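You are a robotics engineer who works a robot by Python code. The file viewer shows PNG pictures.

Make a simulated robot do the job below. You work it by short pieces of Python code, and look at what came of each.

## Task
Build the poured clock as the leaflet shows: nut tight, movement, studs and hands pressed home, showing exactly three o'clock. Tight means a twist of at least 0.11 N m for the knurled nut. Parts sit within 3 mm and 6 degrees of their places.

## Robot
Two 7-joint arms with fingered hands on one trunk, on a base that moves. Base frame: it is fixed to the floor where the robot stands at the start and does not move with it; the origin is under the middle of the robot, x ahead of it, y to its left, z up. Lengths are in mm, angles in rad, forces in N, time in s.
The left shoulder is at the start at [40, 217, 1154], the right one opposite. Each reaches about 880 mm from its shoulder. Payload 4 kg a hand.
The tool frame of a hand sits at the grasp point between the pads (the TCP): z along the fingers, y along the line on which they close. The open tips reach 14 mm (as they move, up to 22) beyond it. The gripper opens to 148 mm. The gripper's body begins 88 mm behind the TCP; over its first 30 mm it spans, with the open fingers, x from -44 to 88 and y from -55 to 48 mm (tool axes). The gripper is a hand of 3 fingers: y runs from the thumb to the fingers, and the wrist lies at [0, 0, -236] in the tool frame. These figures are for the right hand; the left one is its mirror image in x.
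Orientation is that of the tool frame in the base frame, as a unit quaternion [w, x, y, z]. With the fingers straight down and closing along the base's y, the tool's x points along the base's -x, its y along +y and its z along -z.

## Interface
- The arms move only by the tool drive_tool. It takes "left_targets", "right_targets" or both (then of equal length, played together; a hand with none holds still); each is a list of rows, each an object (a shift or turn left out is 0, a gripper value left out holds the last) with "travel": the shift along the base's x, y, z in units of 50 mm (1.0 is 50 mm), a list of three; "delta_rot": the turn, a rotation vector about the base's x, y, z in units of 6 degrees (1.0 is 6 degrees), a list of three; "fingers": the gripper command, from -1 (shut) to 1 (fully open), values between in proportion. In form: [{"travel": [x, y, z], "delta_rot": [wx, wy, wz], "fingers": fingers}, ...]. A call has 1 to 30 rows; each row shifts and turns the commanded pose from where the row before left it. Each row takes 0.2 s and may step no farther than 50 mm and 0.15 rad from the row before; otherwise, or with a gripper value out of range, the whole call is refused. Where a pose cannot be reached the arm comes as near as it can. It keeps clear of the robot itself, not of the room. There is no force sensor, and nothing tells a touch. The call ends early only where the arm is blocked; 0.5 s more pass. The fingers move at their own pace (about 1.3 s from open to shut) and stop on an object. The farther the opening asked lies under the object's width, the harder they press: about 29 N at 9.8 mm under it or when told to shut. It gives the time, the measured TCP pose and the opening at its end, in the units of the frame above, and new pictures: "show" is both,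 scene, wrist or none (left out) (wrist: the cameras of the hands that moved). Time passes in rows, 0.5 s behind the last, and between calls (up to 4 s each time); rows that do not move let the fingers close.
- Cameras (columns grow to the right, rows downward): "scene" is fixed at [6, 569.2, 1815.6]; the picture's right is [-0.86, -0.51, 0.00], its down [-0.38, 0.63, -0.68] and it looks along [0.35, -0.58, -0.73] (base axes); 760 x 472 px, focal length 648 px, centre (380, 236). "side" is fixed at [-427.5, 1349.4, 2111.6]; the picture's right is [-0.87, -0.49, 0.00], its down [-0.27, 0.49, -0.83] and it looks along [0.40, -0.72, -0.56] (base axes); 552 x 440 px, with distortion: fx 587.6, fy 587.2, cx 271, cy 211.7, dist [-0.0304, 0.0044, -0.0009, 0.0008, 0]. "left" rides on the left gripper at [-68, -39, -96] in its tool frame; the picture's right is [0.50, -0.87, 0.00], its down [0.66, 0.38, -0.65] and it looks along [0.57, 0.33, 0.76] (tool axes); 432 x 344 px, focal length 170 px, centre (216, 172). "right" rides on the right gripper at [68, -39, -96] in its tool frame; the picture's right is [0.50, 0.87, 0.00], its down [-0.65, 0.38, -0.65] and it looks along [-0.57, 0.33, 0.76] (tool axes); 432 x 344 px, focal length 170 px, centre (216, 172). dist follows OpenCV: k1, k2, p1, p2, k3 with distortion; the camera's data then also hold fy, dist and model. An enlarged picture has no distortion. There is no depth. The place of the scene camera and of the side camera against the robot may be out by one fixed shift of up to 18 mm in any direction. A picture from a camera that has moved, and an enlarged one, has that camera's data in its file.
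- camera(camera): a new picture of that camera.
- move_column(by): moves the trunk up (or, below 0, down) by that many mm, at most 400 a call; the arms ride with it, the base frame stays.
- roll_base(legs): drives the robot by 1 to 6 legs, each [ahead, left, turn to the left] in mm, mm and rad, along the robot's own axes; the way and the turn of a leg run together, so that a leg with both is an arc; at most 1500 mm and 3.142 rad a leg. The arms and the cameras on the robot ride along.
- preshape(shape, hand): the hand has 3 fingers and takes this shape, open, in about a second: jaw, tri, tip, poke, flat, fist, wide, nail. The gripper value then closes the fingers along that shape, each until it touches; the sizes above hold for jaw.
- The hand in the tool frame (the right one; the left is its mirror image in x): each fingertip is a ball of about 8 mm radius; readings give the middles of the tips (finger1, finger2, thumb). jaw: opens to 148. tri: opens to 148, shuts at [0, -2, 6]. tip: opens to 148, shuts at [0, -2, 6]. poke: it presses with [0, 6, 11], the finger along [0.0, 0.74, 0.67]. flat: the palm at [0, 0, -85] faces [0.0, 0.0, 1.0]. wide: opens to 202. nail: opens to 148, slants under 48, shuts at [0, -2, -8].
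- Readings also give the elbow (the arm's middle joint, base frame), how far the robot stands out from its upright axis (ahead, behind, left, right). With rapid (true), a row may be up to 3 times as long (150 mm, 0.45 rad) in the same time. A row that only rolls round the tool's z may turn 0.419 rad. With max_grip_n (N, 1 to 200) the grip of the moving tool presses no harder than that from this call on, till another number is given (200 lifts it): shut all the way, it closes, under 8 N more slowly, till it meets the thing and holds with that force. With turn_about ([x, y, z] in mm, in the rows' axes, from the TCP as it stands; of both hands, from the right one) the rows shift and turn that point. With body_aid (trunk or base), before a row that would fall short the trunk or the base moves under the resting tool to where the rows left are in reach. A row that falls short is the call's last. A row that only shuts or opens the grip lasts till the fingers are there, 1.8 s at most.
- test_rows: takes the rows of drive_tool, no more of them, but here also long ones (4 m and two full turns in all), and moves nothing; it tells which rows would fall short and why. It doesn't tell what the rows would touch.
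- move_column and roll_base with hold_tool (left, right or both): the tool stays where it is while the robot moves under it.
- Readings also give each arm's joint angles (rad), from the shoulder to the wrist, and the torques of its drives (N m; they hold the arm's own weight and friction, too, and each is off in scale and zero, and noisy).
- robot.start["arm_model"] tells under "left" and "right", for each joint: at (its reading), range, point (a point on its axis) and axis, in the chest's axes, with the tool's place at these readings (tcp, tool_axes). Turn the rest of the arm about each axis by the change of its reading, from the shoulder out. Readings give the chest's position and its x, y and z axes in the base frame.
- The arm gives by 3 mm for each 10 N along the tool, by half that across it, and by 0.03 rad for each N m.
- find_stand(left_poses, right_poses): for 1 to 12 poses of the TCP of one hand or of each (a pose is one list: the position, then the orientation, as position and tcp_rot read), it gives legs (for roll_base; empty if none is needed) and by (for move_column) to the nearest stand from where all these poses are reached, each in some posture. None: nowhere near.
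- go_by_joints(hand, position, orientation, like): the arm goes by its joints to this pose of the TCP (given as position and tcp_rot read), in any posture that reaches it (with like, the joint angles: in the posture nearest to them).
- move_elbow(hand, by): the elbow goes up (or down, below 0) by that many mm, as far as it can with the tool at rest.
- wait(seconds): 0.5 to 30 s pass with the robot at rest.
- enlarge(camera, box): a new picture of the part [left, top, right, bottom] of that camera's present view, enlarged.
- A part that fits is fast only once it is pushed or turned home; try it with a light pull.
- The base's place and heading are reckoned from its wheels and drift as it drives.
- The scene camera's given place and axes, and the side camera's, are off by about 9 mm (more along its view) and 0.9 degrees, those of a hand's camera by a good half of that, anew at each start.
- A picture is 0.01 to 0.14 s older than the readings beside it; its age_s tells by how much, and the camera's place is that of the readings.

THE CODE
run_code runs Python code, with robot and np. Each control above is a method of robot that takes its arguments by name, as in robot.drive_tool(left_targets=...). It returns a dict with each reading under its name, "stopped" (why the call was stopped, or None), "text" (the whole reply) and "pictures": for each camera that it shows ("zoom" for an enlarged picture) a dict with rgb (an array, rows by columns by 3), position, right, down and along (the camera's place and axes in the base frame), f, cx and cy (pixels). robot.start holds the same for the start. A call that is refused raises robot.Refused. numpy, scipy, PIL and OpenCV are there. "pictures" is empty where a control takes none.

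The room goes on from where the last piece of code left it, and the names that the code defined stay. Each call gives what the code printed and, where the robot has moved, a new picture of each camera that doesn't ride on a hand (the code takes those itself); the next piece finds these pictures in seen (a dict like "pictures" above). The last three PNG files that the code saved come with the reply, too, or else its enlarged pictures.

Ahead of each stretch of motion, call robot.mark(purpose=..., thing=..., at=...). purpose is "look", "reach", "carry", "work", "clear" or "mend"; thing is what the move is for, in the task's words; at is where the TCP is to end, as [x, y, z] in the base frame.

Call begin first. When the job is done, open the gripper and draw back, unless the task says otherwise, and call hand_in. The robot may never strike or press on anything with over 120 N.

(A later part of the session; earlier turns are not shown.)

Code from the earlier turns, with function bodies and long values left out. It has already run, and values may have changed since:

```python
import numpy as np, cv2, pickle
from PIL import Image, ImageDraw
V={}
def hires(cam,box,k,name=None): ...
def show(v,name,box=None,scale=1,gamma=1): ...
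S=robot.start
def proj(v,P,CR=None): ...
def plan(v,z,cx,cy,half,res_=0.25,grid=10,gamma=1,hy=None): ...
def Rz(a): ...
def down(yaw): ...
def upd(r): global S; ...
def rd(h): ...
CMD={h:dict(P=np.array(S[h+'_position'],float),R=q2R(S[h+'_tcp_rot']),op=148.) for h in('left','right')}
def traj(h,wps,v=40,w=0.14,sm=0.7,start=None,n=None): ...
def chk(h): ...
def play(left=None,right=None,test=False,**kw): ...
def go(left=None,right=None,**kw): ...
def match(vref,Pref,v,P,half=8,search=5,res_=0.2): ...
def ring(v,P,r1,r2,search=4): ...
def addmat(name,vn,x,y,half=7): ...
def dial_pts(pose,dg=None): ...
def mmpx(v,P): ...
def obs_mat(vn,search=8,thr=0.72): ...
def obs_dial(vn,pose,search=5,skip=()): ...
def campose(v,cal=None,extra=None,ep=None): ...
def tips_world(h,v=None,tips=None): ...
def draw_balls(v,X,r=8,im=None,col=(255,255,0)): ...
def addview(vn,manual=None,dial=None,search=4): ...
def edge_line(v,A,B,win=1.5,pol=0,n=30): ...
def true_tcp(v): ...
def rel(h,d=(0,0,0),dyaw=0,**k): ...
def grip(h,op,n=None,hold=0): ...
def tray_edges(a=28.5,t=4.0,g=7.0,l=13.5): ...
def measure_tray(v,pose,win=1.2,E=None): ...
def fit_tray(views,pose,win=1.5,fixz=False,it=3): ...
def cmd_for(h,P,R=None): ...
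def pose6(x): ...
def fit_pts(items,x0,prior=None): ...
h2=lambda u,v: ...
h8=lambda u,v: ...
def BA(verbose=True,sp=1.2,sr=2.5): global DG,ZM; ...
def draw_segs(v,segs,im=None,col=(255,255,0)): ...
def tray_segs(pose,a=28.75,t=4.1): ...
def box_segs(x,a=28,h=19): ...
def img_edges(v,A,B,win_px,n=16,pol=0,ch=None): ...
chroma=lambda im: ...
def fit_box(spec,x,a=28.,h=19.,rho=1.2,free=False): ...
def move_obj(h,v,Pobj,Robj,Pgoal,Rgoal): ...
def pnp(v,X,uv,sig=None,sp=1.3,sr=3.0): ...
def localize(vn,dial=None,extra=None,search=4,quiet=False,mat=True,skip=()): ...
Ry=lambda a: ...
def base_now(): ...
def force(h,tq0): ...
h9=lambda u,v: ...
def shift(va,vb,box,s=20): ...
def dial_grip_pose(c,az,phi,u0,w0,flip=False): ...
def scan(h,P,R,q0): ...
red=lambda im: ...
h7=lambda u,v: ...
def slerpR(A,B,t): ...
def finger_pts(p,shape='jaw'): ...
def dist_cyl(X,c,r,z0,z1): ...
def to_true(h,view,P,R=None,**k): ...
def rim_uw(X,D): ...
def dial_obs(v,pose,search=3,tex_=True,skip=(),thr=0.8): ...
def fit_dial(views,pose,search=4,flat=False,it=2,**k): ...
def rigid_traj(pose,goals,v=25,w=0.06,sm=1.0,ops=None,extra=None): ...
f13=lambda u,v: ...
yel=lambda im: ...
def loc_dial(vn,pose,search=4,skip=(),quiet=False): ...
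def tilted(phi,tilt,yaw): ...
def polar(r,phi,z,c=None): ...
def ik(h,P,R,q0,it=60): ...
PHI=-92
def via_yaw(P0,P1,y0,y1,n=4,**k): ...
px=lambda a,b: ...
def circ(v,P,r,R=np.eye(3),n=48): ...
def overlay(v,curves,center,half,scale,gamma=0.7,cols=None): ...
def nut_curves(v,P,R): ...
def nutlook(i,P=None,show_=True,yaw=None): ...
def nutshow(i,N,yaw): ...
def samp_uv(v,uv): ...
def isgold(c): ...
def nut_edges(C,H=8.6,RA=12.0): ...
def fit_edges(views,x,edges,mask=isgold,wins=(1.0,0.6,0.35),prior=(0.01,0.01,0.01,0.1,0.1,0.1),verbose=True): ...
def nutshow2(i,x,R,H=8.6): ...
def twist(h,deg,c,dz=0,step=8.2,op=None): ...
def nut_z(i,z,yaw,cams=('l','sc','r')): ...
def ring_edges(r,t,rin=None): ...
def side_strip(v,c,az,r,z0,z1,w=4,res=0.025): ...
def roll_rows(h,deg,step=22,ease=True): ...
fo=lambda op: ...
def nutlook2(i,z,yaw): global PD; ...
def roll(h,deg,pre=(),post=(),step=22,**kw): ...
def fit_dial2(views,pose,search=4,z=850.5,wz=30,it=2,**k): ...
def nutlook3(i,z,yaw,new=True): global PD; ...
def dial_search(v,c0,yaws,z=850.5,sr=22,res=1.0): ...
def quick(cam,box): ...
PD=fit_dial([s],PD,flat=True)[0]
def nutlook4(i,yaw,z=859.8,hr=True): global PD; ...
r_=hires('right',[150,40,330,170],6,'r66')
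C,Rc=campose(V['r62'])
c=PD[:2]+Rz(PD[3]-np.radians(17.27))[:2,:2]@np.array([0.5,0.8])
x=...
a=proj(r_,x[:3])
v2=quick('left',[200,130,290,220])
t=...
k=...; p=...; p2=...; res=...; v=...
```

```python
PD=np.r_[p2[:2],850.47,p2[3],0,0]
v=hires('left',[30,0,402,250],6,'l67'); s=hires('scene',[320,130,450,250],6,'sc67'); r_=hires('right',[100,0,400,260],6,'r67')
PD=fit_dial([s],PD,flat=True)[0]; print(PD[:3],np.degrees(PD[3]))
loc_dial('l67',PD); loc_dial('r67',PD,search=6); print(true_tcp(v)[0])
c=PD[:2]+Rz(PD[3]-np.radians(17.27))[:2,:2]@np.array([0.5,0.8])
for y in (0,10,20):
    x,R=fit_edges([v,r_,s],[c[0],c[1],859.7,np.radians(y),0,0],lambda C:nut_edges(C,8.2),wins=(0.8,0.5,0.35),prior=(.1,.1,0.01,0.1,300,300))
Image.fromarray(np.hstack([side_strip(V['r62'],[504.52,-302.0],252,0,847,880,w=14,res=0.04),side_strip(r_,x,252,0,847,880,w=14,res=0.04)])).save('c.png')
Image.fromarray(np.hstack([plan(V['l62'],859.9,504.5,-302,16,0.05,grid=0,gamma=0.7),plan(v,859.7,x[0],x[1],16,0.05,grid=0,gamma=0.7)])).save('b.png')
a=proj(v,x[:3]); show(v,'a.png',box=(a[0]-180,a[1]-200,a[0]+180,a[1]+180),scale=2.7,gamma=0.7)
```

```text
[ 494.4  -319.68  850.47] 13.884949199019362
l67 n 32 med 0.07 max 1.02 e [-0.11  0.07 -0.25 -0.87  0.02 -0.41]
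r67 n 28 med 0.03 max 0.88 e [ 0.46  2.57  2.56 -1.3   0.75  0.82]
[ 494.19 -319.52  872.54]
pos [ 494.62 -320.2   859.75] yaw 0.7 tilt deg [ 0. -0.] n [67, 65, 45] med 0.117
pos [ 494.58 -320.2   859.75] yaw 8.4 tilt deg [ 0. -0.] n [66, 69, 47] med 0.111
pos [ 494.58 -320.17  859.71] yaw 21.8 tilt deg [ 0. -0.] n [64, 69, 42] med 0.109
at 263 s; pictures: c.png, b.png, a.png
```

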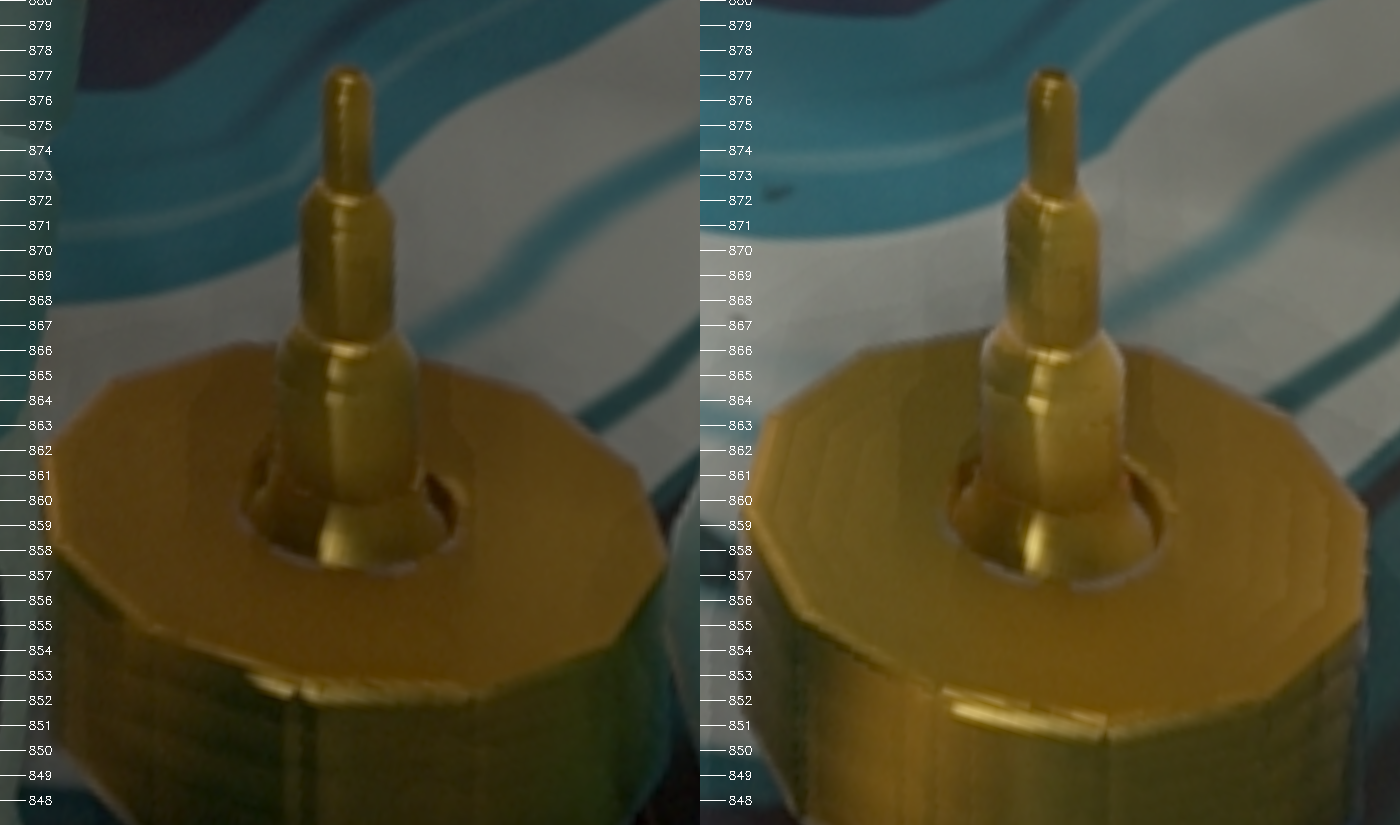

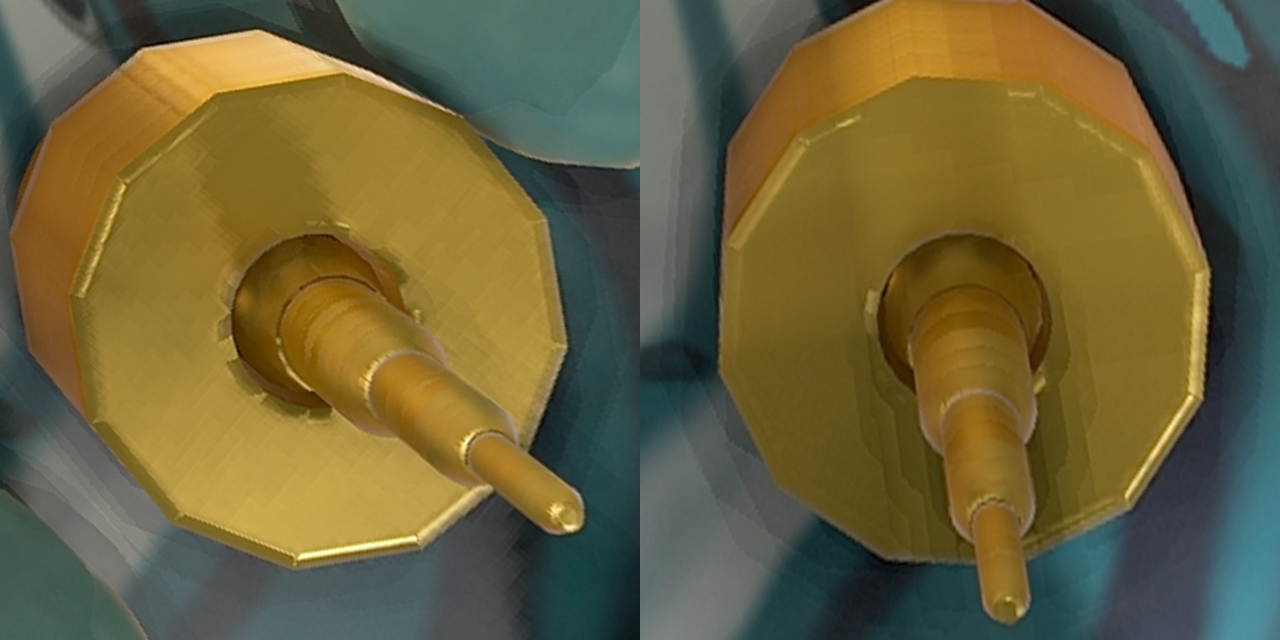

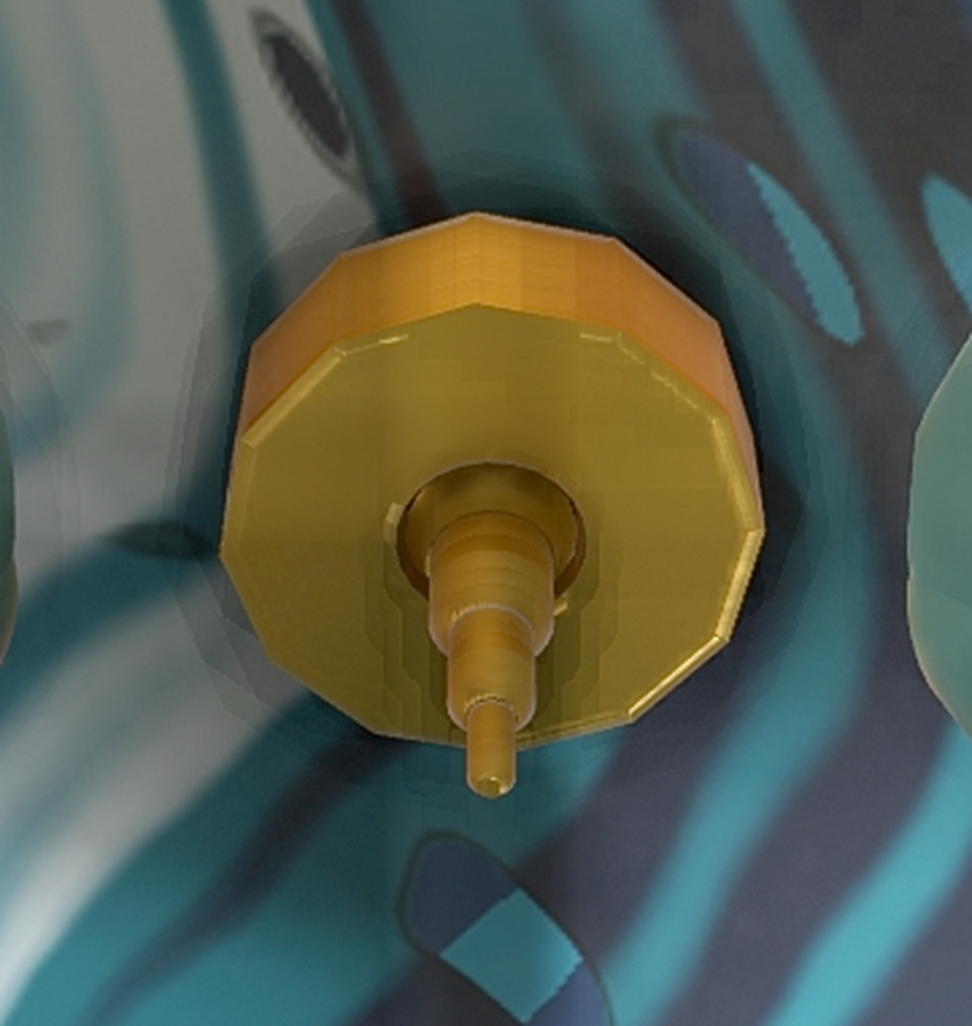

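```python
Pt,Rt=true_tcp(V['l67']); tipsw=Pt+np.array(S['left_fingertips'])@Rt.T; print(tipsw)
r_=V['r67']
def ball(v,X,r):
    C,Rc=campose(v); d=(X-C)/np.linalg.norm(X-C); a=np.cross(d,[0,0,1]); a/=np.linalg.norm(a); b=np.cross(d,a)
    t=np.linspace(0,2*np.pi,40); return proj(v,X+r*(np.cos(t)[:,None]*a+np.sin(t)[:,None]*b))
im,_=overlay(r_,[ball(r_,X,8) for X in tipsw],proj(r_,Pt+[0,0,8]),330,1.5,gamma=0.6); Image.fromarray(np.rot90(im,1).copy()).save('a.png')
v=V['l67']; im,_=overlay(v,[ball(v,X,8) for X in tipsw],proj(v,Pt+[0,0,8]),430,1.2,gamma=0.6); Image.fromarray(im).save('b.png')
v=V['sc67']; im,_=overlay(v,[ball(v,X,8) for X in tipsw],proj(v,Pt+[0,0,8]),150,3.5,gamma=0.6); Image.fromarray(im).save('c.png')
```

```text
[[ 505.37 -293.31  880.47]
 [ 465.96 -323.91  881.15]
 [ 510.84 -341.16  880.42]]
at 263 s; pictures: a.png, b.png, c.png
```

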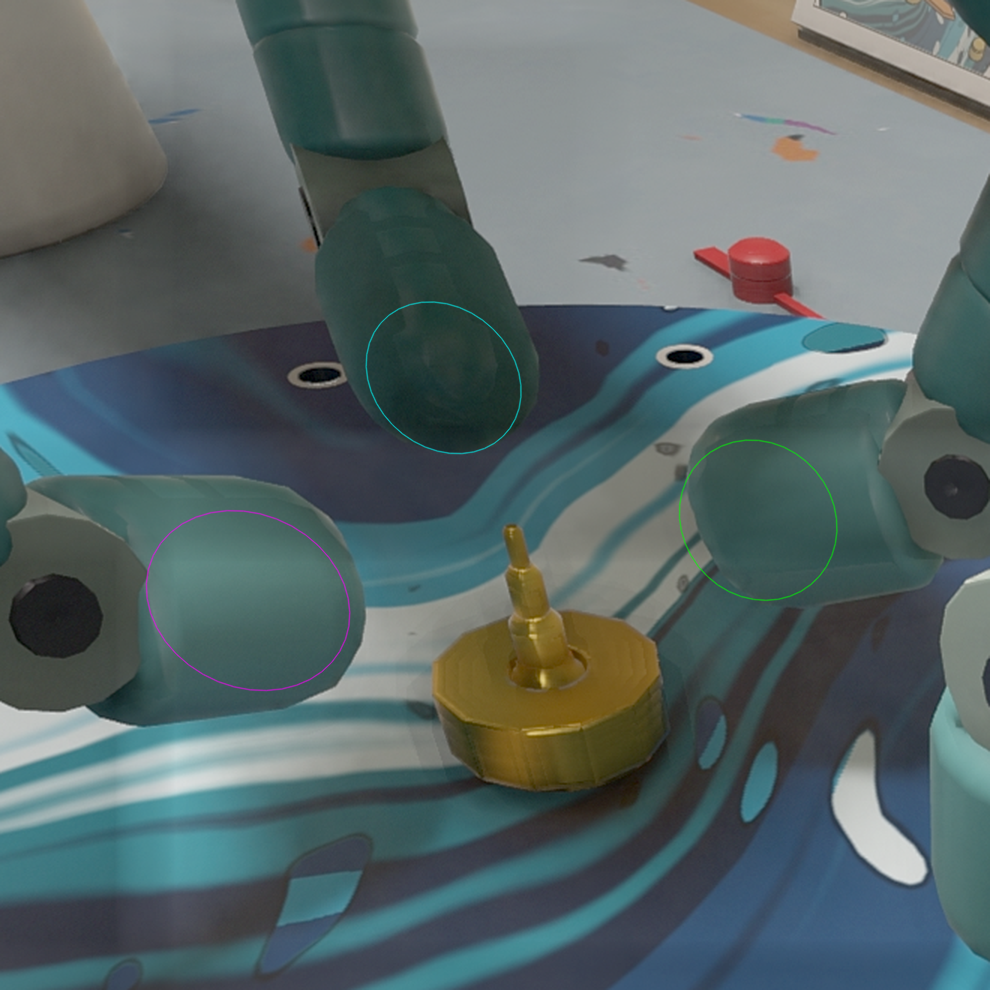

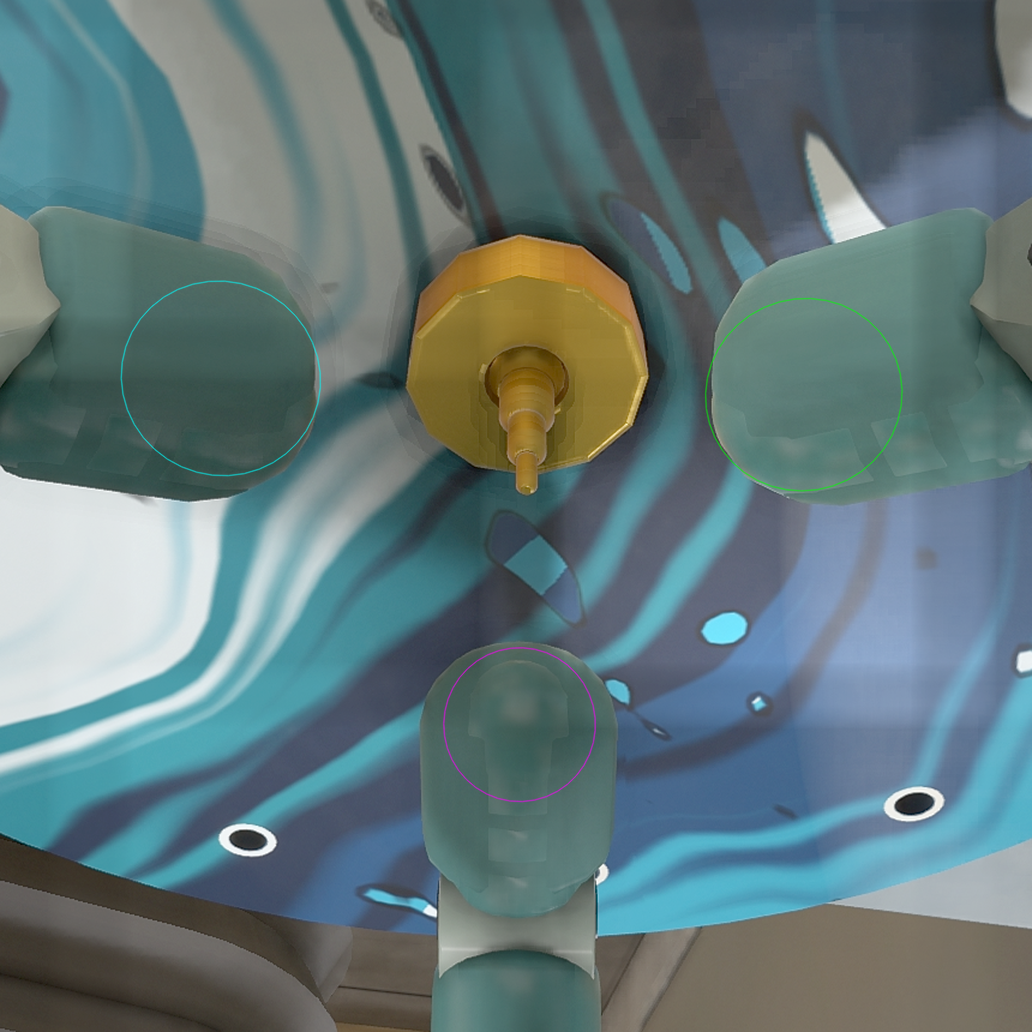

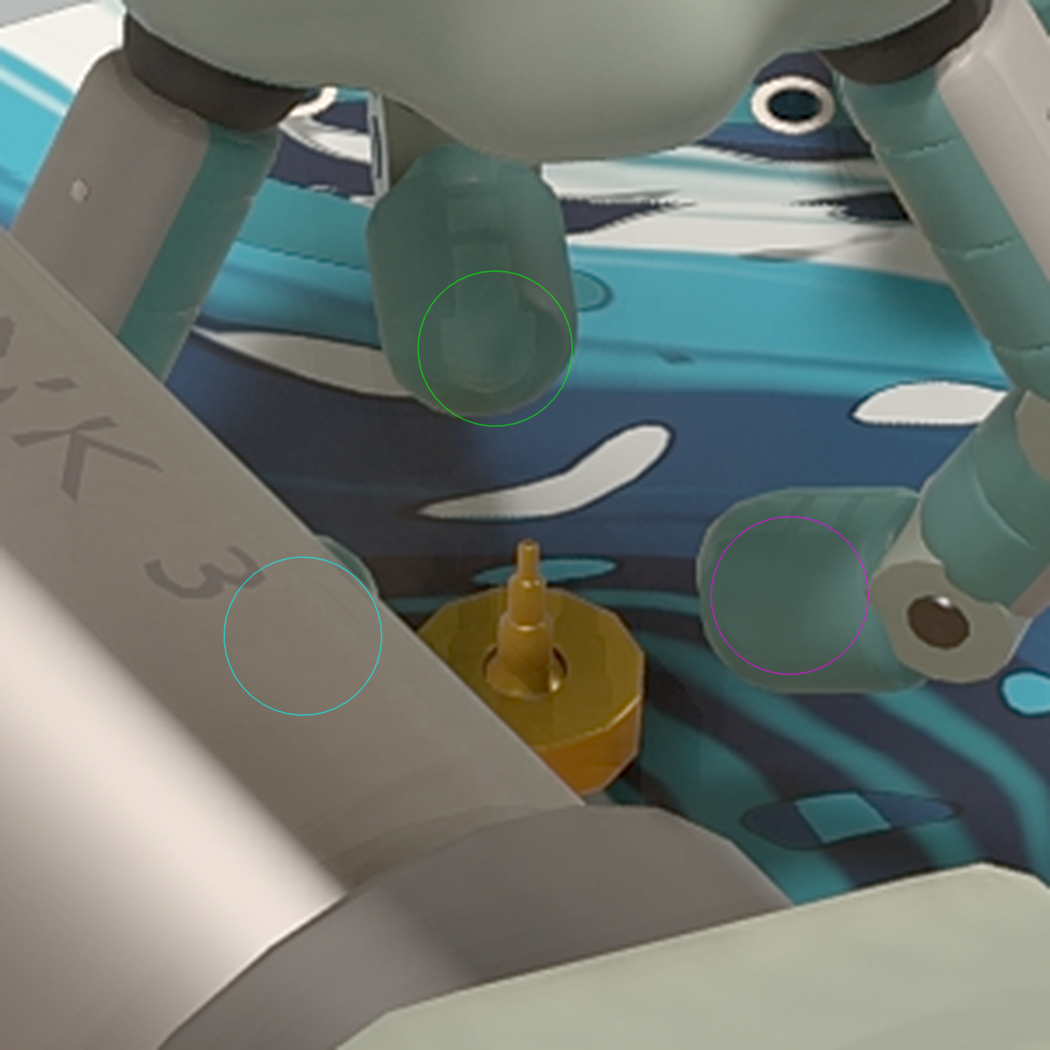

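```python
NUTC=np.array([494.58,-320.2])
Pr,Rr=true_tcp(V['r67']); tipsr=np.array([[10.7,6.2,5.5],[-10.9,6.5,5.5],[0,-12.4,5.7]]); tw=tipsr@Rr.T; mid=tw[np.argsort(tw[:,2])[:2]].mean(0)
Pb=polar(143,PHI,847.5,PD)-mid; print(Pr,Pb)
robot.mark(purpose='reach',thing='dial',at=Pb.round(0).tolist())
go(right=traj('right',[to_true('right',V['r67'],[Pb[0],Pb[1]+4,Pr[2]-3]),to_true('right',V['r67'],Pb,v=12)],v=25))
robot.mark(purpose='reach',thing='knurled nut',at=[494.5,-320.2,862.3])
upd(robot.preshape(shape='jaw',hand='left')); CMD['left']['op']=148
Rg=down(54.5); gc=Rz(np.radians(54.5-52))[:2,:2]@np.array([1.8,0])
Pg=np.r_[NUTC-gc,866]
t=traj('left',[to_true('left',V['l67'],np.r_[Pg[:2],872],Rg,op=38),to_true('left',V['l67'],Pg,Rg,op=34,v=6)],sm=0.4); print(len(t)); go(left=t,max_grip_n=200); chk('left')
v=hires('left',[30,0,402,250],5,'l68'); r_=hires('right',[100,0,400,260],5,'r68'); loc_dial('l68',PD); loc_dial('r68',PD,search=6)
Pt,Rt=true_tcp(v); tipsw=Pt+np.array(S['left_fingertips'])@Rt.T; print(Pt,tipsw,tipsw.mean(0))
im,_=overlay(r_,[ball(r_,X,8) for X in tipsw],proj(r_,Pt),260,2,gamma=0.6); Image.fromarray(np.rot90(im,1).copy()).save('a.png')
im,_=overlay(v,[ball(v,X,8) for X in tipsw],proj(v,Pt-[0,0,6]),330,1.5,gamma=0.6); Image.fromarray(im).save('b.png')
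```

```text
[ 488.49 -417.11  875.51] [ 489.26 -463.16  855.83]
8
left t=267.3 P=[ 495.1 -320.   866. ] q=[-0.001, -0.459, 0.888, 0.002] op=42.1 j=[ 1.67  0.08 -1.88  1.48 -1.89  1.52  0.66]
   cam-TCP [ 493.47 -319.83  865.2 ] yaw 54.68 err [ 0.58  1.08 -0.66] rot err mrad [ 0.28  2.82 -3.03]
   tips [[-23.8, 13.8, 6.7], [24.0, 13.2, 5.7], [0.3, -31.2, 5.9]] tq [18.29, 0.03, 8.7, -0.36, -0.18, -0.09, -0.23]
l68 n 30 med 0.07 max 0.49 e [-0.33 -0.54  0.22  0.65  0.54 -0.59]
r68 n 28 med 0.06 max 0.40 e [-0.31  1.89  0.79  0.63  2.75  1.9 ]
[ 493.07 -320.27  865.44] [[ 495.58 -292.85  858.83]
 [ 468.42 -332.19  859.71]
 [ 518.34 -338.55  859.47]] [ 494.11 -321.2   859.34]
at 267 s; pictures: scene, side, a.png, b.png
```

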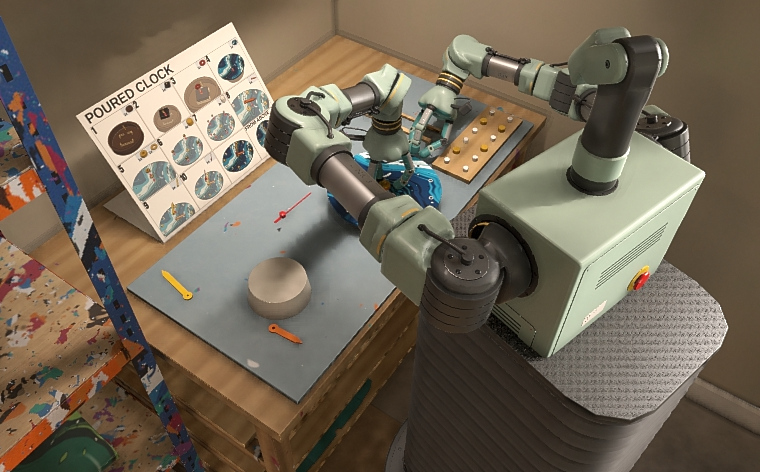

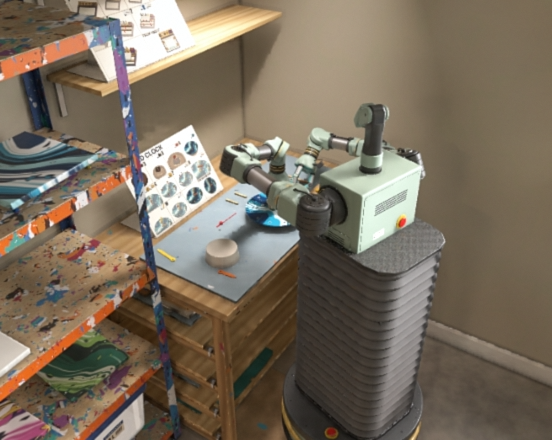

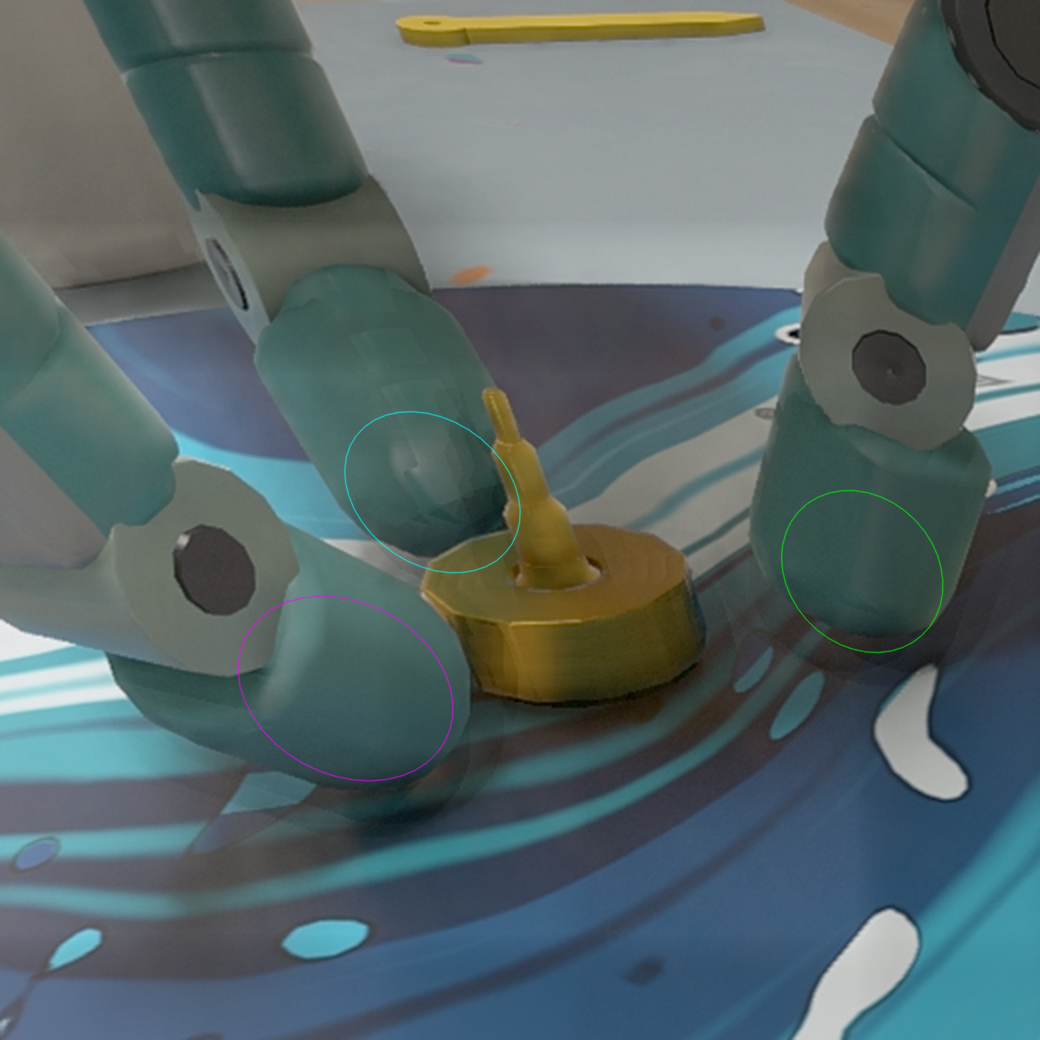

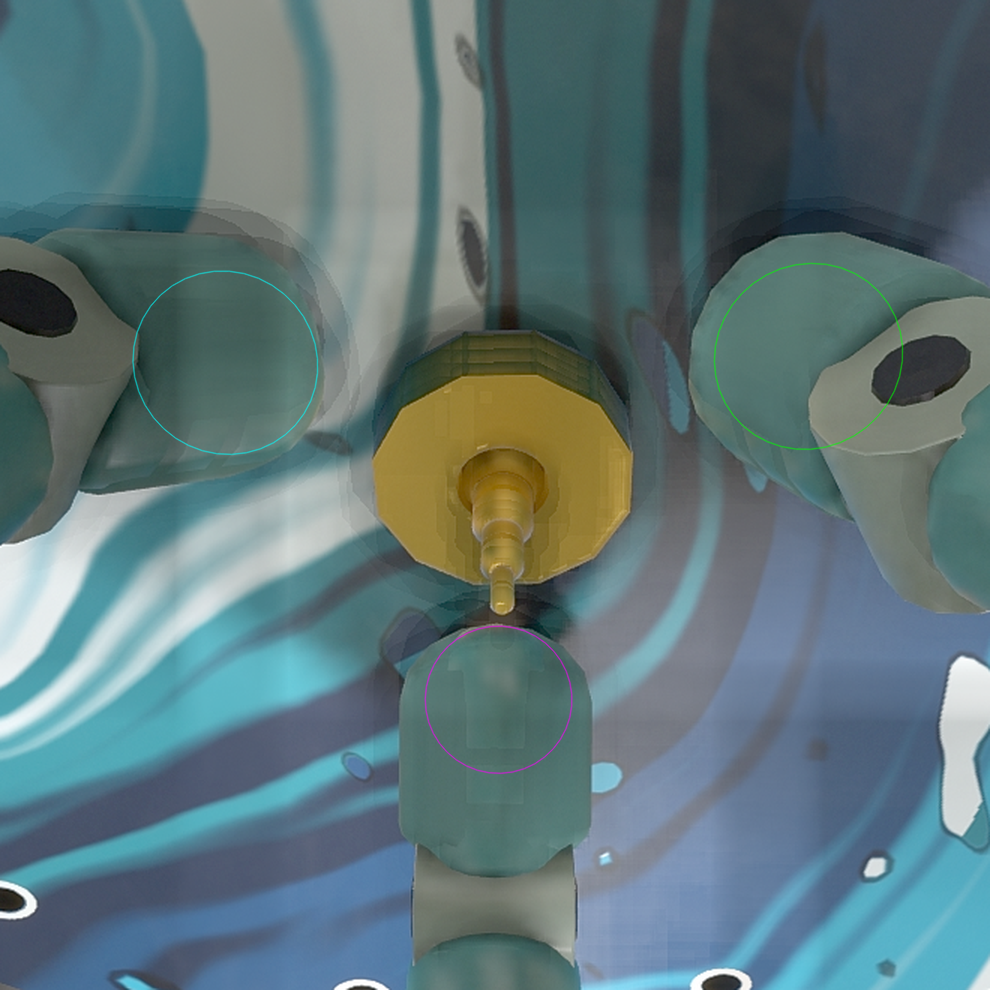

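```python
robot.mark(purpose='work',thing='knurled nut',at=[494.0,-319.8,863.0])
play(left=[rel('left',(0.4,0.4,-1.2),op=34),rel('left',(0.4,0.4,-2.3),op=34)])
grip('left',14); chk('left')
v=quick('left',[180,130,255,200]); r_=quick('right',[215,50,290,120])
show(v,'a.png',scale=2,gamma=0.7); Image.fromarray(np.rot90((255*(r_['rgb']/255.)**0.6).astype(np.uint8),1).copy()).resize((688,864)).save('b.png')
```

```text
left t=269.8 P=[ 493.1 -321.1  866.7] q=[-0.001, -0.459, 0.888, 0.001] op=19.1 j=[ 1.67  0.09 -1.88  1.49 -1.9   1.52  0.67]
   cam-TCP [ 490.88 -318.89  865.96] yaw 54.66 err [-2.42  1.62  2.4 ] rot err mrad [ 0.4   3.66 -3.45]
   tips [[-10.8, 6.3, 2.9], [13.1, 4.9, 4.9], [0.4, -12.3, 4.1]] tq [16.62, 0.79, 6.48, -0.44, -0.5, 0.13, -0.37]
at 270 s; pictures: scene, side, a.png, b.png
```

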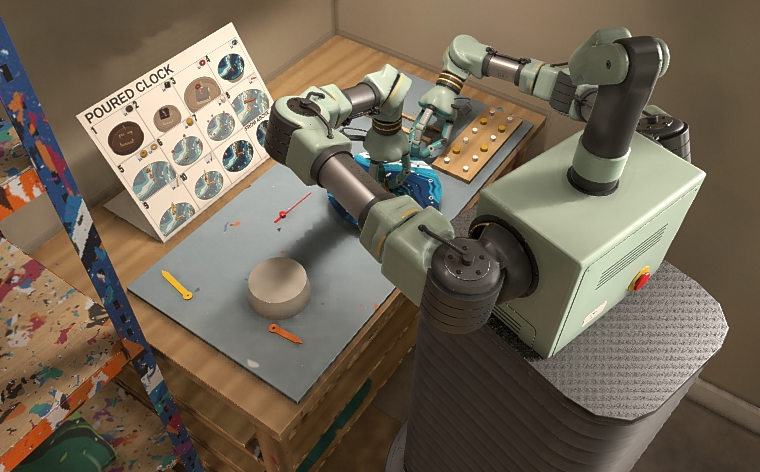

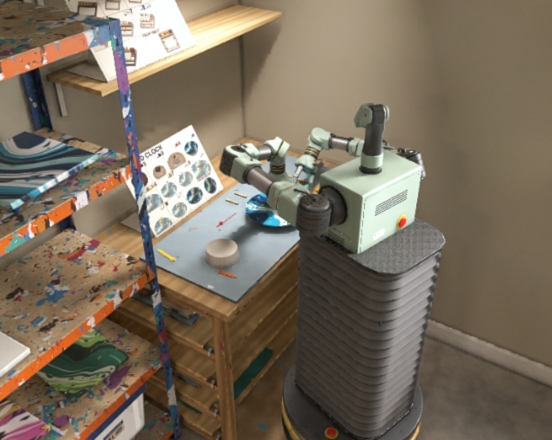

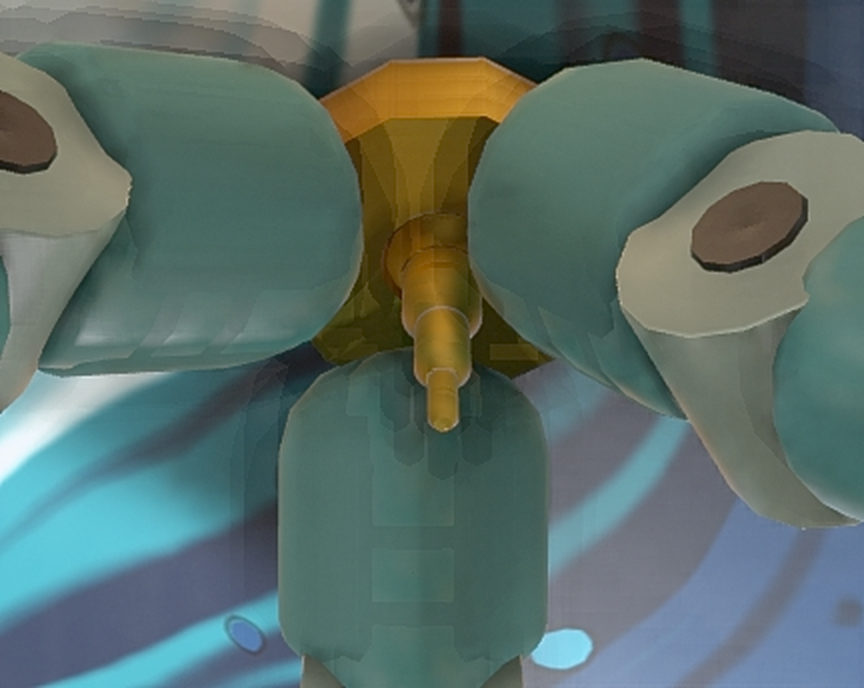

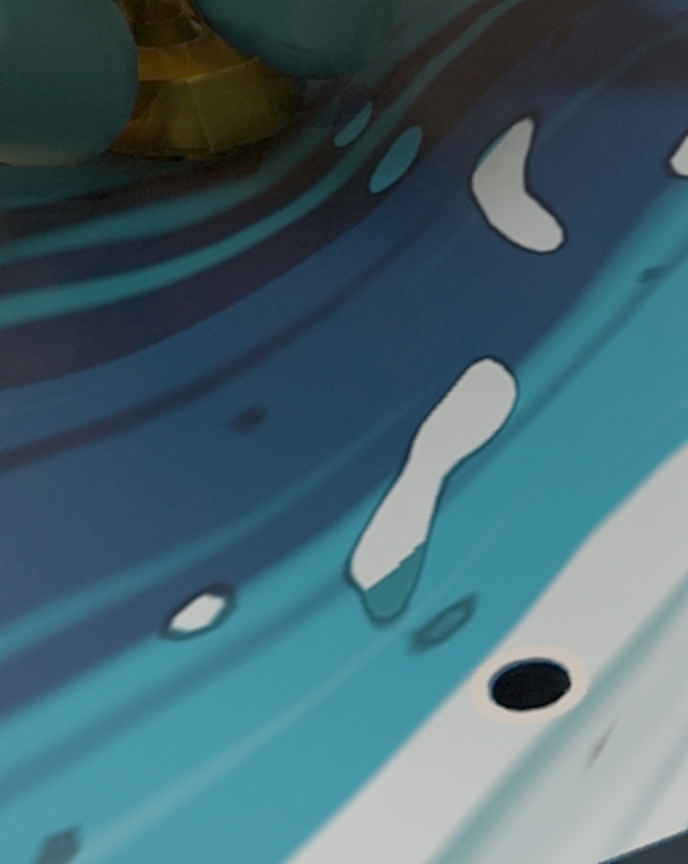

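```python
tq0=np.array([18.29,0.03,8.7,-0.36,-0.18,-0.09,-0.23]); print(force('left',tq0))
play(left=[rel('left',(0.7,0,-2)),rel('left',(1.4,0,-4)),rel('left',(2,0,-6))]); chk('left'); print(force('left',tq0))
v=quick('left',[180,130,255,200]); r_=quick('right',[245,30,325,110])
show(v,'a.png',scale=2,gamma=0.7); Image.fromarray(np.rot90((255*(r_['rgb']/255.)**0.6).astype(np.uint8),1).copy()).resize((688,864)).save('b.png')
s=quick('scene',[345,150,440,230]); p2,res,k=fit_dial2([s],PD,z=850.47); print(p2[:3],np.degrees(p2[3:]),'%.2f'%res,k)
```

```text
[-1.32 -1.76  4.46]
Traceback (most recent call last):
  File "code140", line 2, in <module>
    play(left=[rel('left',(0.7,0,-2)),rel('left',(1.4,0,-4)),rel('left',(2,0,-6))]); chk('left'); print(force('left',tq0))
    ~~~~^^^^^^^^^^^^^^^^^^^^^^^^^^^^^^^^^^^^^^^^^^^^^^^^^^^^^^^^^^^^^^^^^^^^^^^^^^^
  File "code22", line 14, in play
    return _play(left,right,**kw)
  File "code21", line 56, in play
    r=upd(robot.drive_tool(**{h+'_targets':torows(h,t[i:i+30]) for h,t in T_.items()},**kw))
                                           ~~~~~~^^^^^^^^^^^^^
  File "code21", line 43, in torows
    if abs(p['op']-c['op'])>1e-6: row['fingers']=float(np.clip(p['op']/74-1,-1,1))
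           ~^^^^^^
KeyError: 'op'
at 270 s; pictures: none, as the robot has not moved
```

```python
play(left=[rel('left',d,op=14) for d in((0.7,0,-2),(1.4,0,-4),(2,0,-6))]); chk('left'); print(force('left',tq0))
v=quick('left',[180,130,255,200]); r_=quick('right',[245,30,325,110])
show(v,'a.png',scale=2,gamma=0.7); Image.fromarray(np.rot90((255*(r_['rgb']/255.)**0.6).astype(np.uint8),1).copy()).resize((688,864)).save('b.png')
s=quick('scene',[345,150,440,230]); p2,res,k=fit_dial2([s],PD,z=850.47); print(p2[:3],np.degrees(p2[3:]),'%.2f'%res,k)
```

```text
left t=270.7 P=[ 494.1 -320.7  866.5] q=[-0.001, -0.459, 0.888, 0.001] op=18.7 j=[ 1.66  0.08 -1.88  1.47 -1.89  1.52  0.65]
   cam-TCP [ 492.54 -318.9   866.3 ] yaw 54.67 err [-2.75  1.61  8.75] rot err mrad [ 1.47  6.18 -3.28]
   tips [[-10.2, 6.2, 2.4], [12.0, 7.3, 4.4], [0.4, -12.3, 4.1]] tq [11.24, 0.42, 2.45, -1.16, -1.59, -1.0, -0.32]
[-5.03  2.11 19.82]
[ 494.43 -319.62  850.47] [13.77  0.07  0.03] 0.02 [16]
at 271 s; pictures: scene, side, a.png, b.png
```

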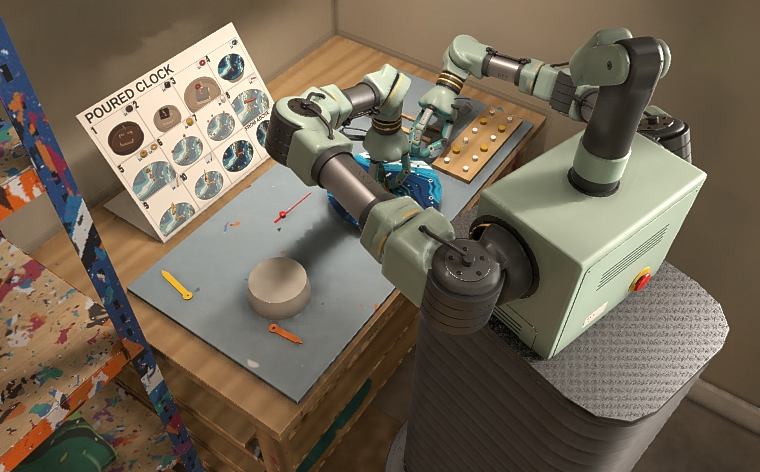

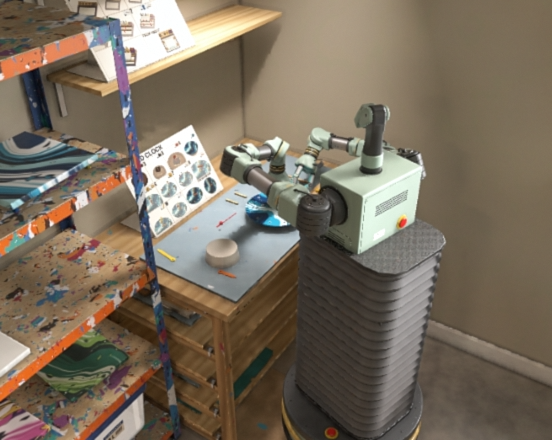

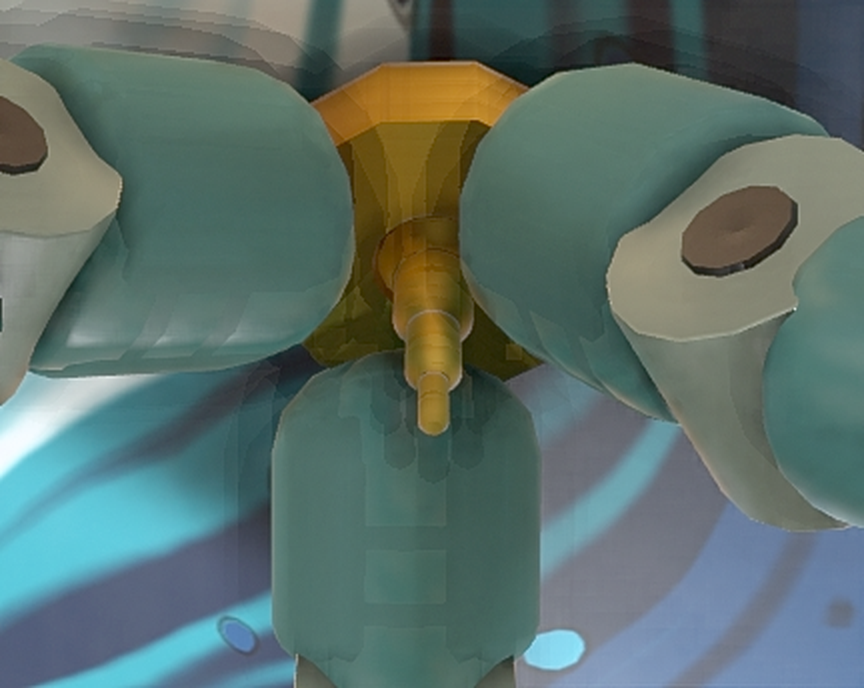

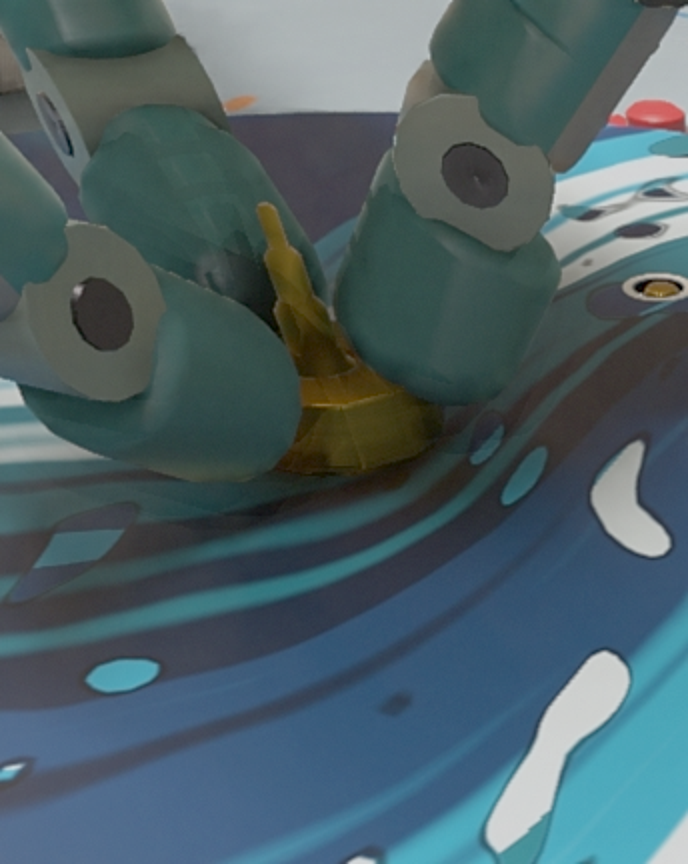

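```python
def flats(v,c,z=859.7,name='b.png'):
    im=plan(v,z,c[0],c[1],16,0.04,grid=0,gamma=0.7)
    if name: Image.fromarray(im).save(name)
    return im
r=roll('left',-25,pre=[{'travel':[0,0,-3/50]}],step=8); chk('left'); print(force('left',tq0))
v=quick('left',[180,130,255,200]); r_=quick('right',[245,30,325,110])
show(v,'a.png',scale=2,gamma=0.7); Image.fromarray(np.rot90((255*(r_['rgb']/255.)**0.6).astype(np.uint8),1).copy()).resize((688,864)).save('b.png')
s=quick('scene',[345,150,440,230]); p,_=dial_search(s,PD[:2],np.arange(-15,20,1.0),z=850.47); p2,res,k=fit_dial2([s],p,z=850.47); print(p2[:3],np.degrees(p2[3:]),'%.2f'%res,k)
```

```text
left t=272.7 P=[ 496.2 -319.5  866.3] q=[0.0, -0.261, 0.965, -0.001] op=19.8 j=[ 1.68  0.08 -1.91  1.47 -1.86  1.48  0.23]
   cam-TCP [ 495.1  -318.25  865.96] yaw 30.05 err [-0.19  2.27 11.4 ] rot err mrad [-2.8  -0.67  3.35]
   tips [[-7.5, 11.6, 3.5], [15.2, 4.0, 4.6], [-0.1, -11.7, 3.6]] tq [9.22, -0.85, 1.06, 0.33, -0.63, -1.11, -0.36]
[-1.58  0.09 22.41]
[ 494.43 -319.69  850.47] [13.4   0.12 -0.09] 0.02 [15]
at 273 s; pictures: scene, side, a.png, b.png
```

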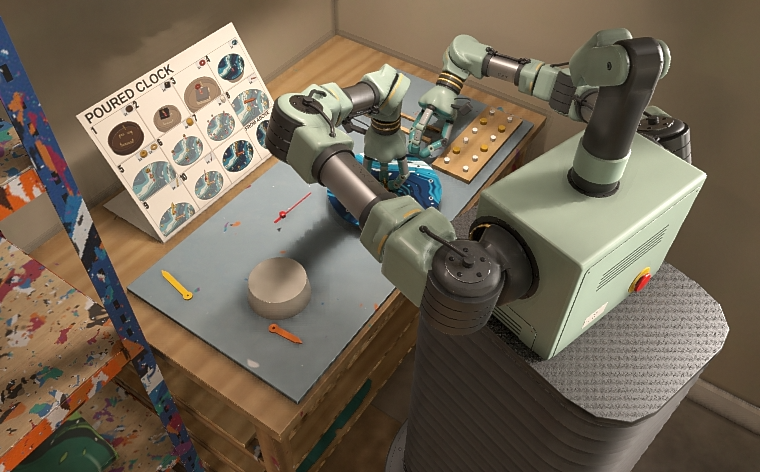

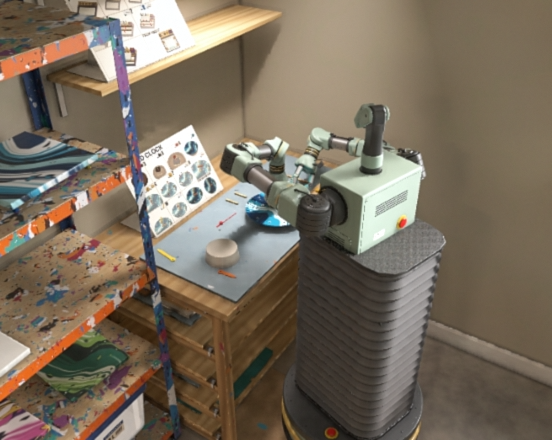

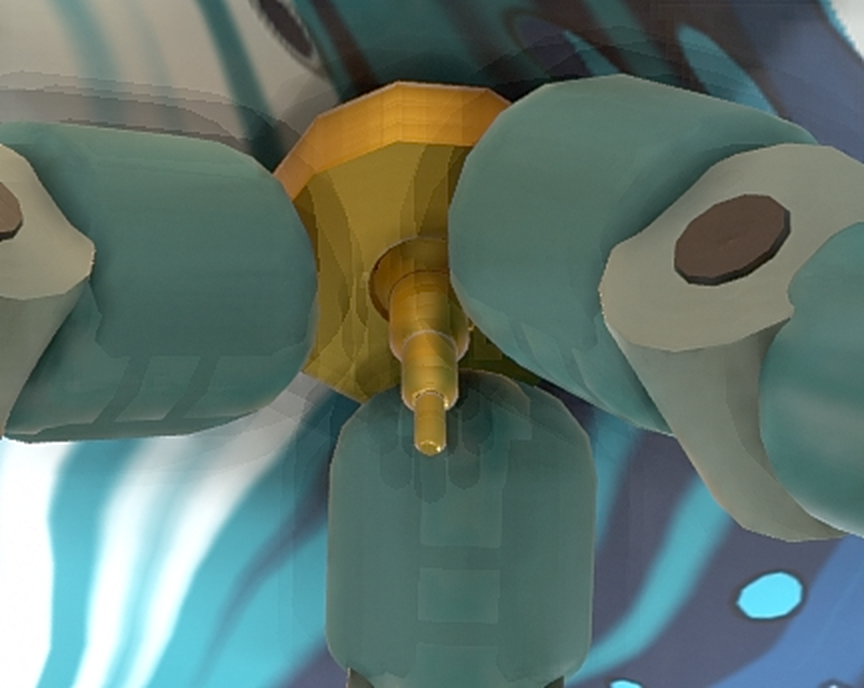

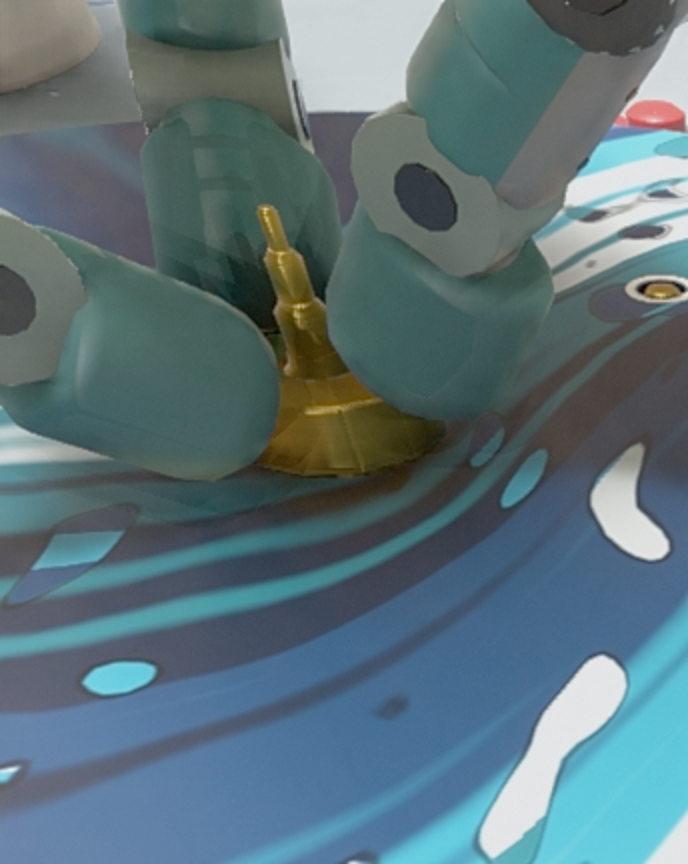

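```python
def avg_tq(h,n=6):
    a=[]
    for i in range(n): upd(robot.wait(seconds=0.5)); a.append(S[h+'_joint torques'])
    a=np.array(a); print(a[:,6],'mean',a.mean(0)); return a
a=avg_tq('left',5); print(S['left_fingertips'],S['left_joint angles'],S['left_tcp_rot'])
```

```text
[-0.37 -0.4  -0.36 -0.39 -0.37] mean [ 8.86 -0.56  1.11  0.48 -0.78 -1.18 -0.38]
[[-7.5, 11.6, 3.5], [15.2, 4.0, 4.6], [-0.1, -11.7, 3.6]] [1.684, 0.077, -1.908, 1.468, -1.855, 1.484, 0.229] [0.001, -0.258, 0.966, 0.0]
at 275 s; pictures: scene, side
```

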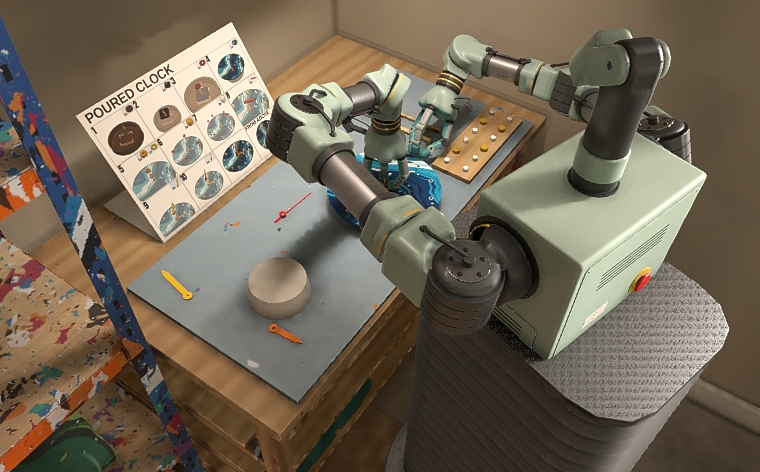

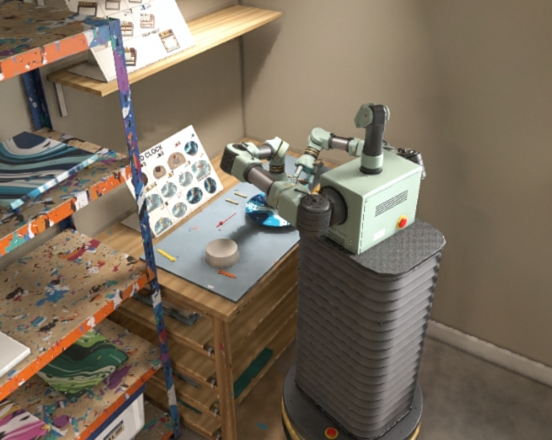

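```python
r=roll('left',-15,pre=[{'travel':[0,-0.5/50,-2.5/50]},{'travel':[0,-0.5/50,-2.5/50]}],step=6); chk('left'); print(force('left',tq0))
a=avg_tq('left',3)
v=quick('left',[180,130,255,200]); r_=quick('right',[245,30,325,110])
show(v,'a.png',scale=2,gamma=0.7); Image.fromarray(np.rot90((255*(r_['rgb']/255.)**0.6).astype(np.uint8),1).copy()).resize((688,864)).save('b.png')
s=quick('scene',[345,150,440,230]); p,_=dial_search(s,PD[:2],np.arange(-15,20,1.0),z=850.47); p2,res,k=fit_dial2([s],p,z=850.47); print(p2[:3],np.degrees(p2[3:]),'%.2f'%res,k)
```

```text
left t=277.2 P=[ 497.6 -321.4  866.8] q=[0.0, -0.134, 0.991, -0.007] op=20.0 j=[ 1.69  0.08 -1.92  1.46 -1.84  1.46 -0.02]
   cam-TCP [ 496.08 -321.32  865.65] yaw 15.44 err [ 0.79  0.19 16.09] rot err mrad [-13.11  -0.07  10.11]
   tips [[-6.5, 14.0, 2.9], [16.9, 3.2, 3.5], [0.0, -10.5, 3.7]] tq [4.42, -1.04, -2.26, 1.45, -0.75, -1.45, -0.72]
[-0.98 -1.42 32.27]
[-0.68 -0.6  -0.56] mean [ 4.73 -1.24 -2.62  1.29 -0.8  -1.32 -0.61]
[ 494.45 -319.8   850.47] [12.79  0.1  -0.11] 0.01 [16]
at 279 s; pictures: scene, side, a.png, b.png
```

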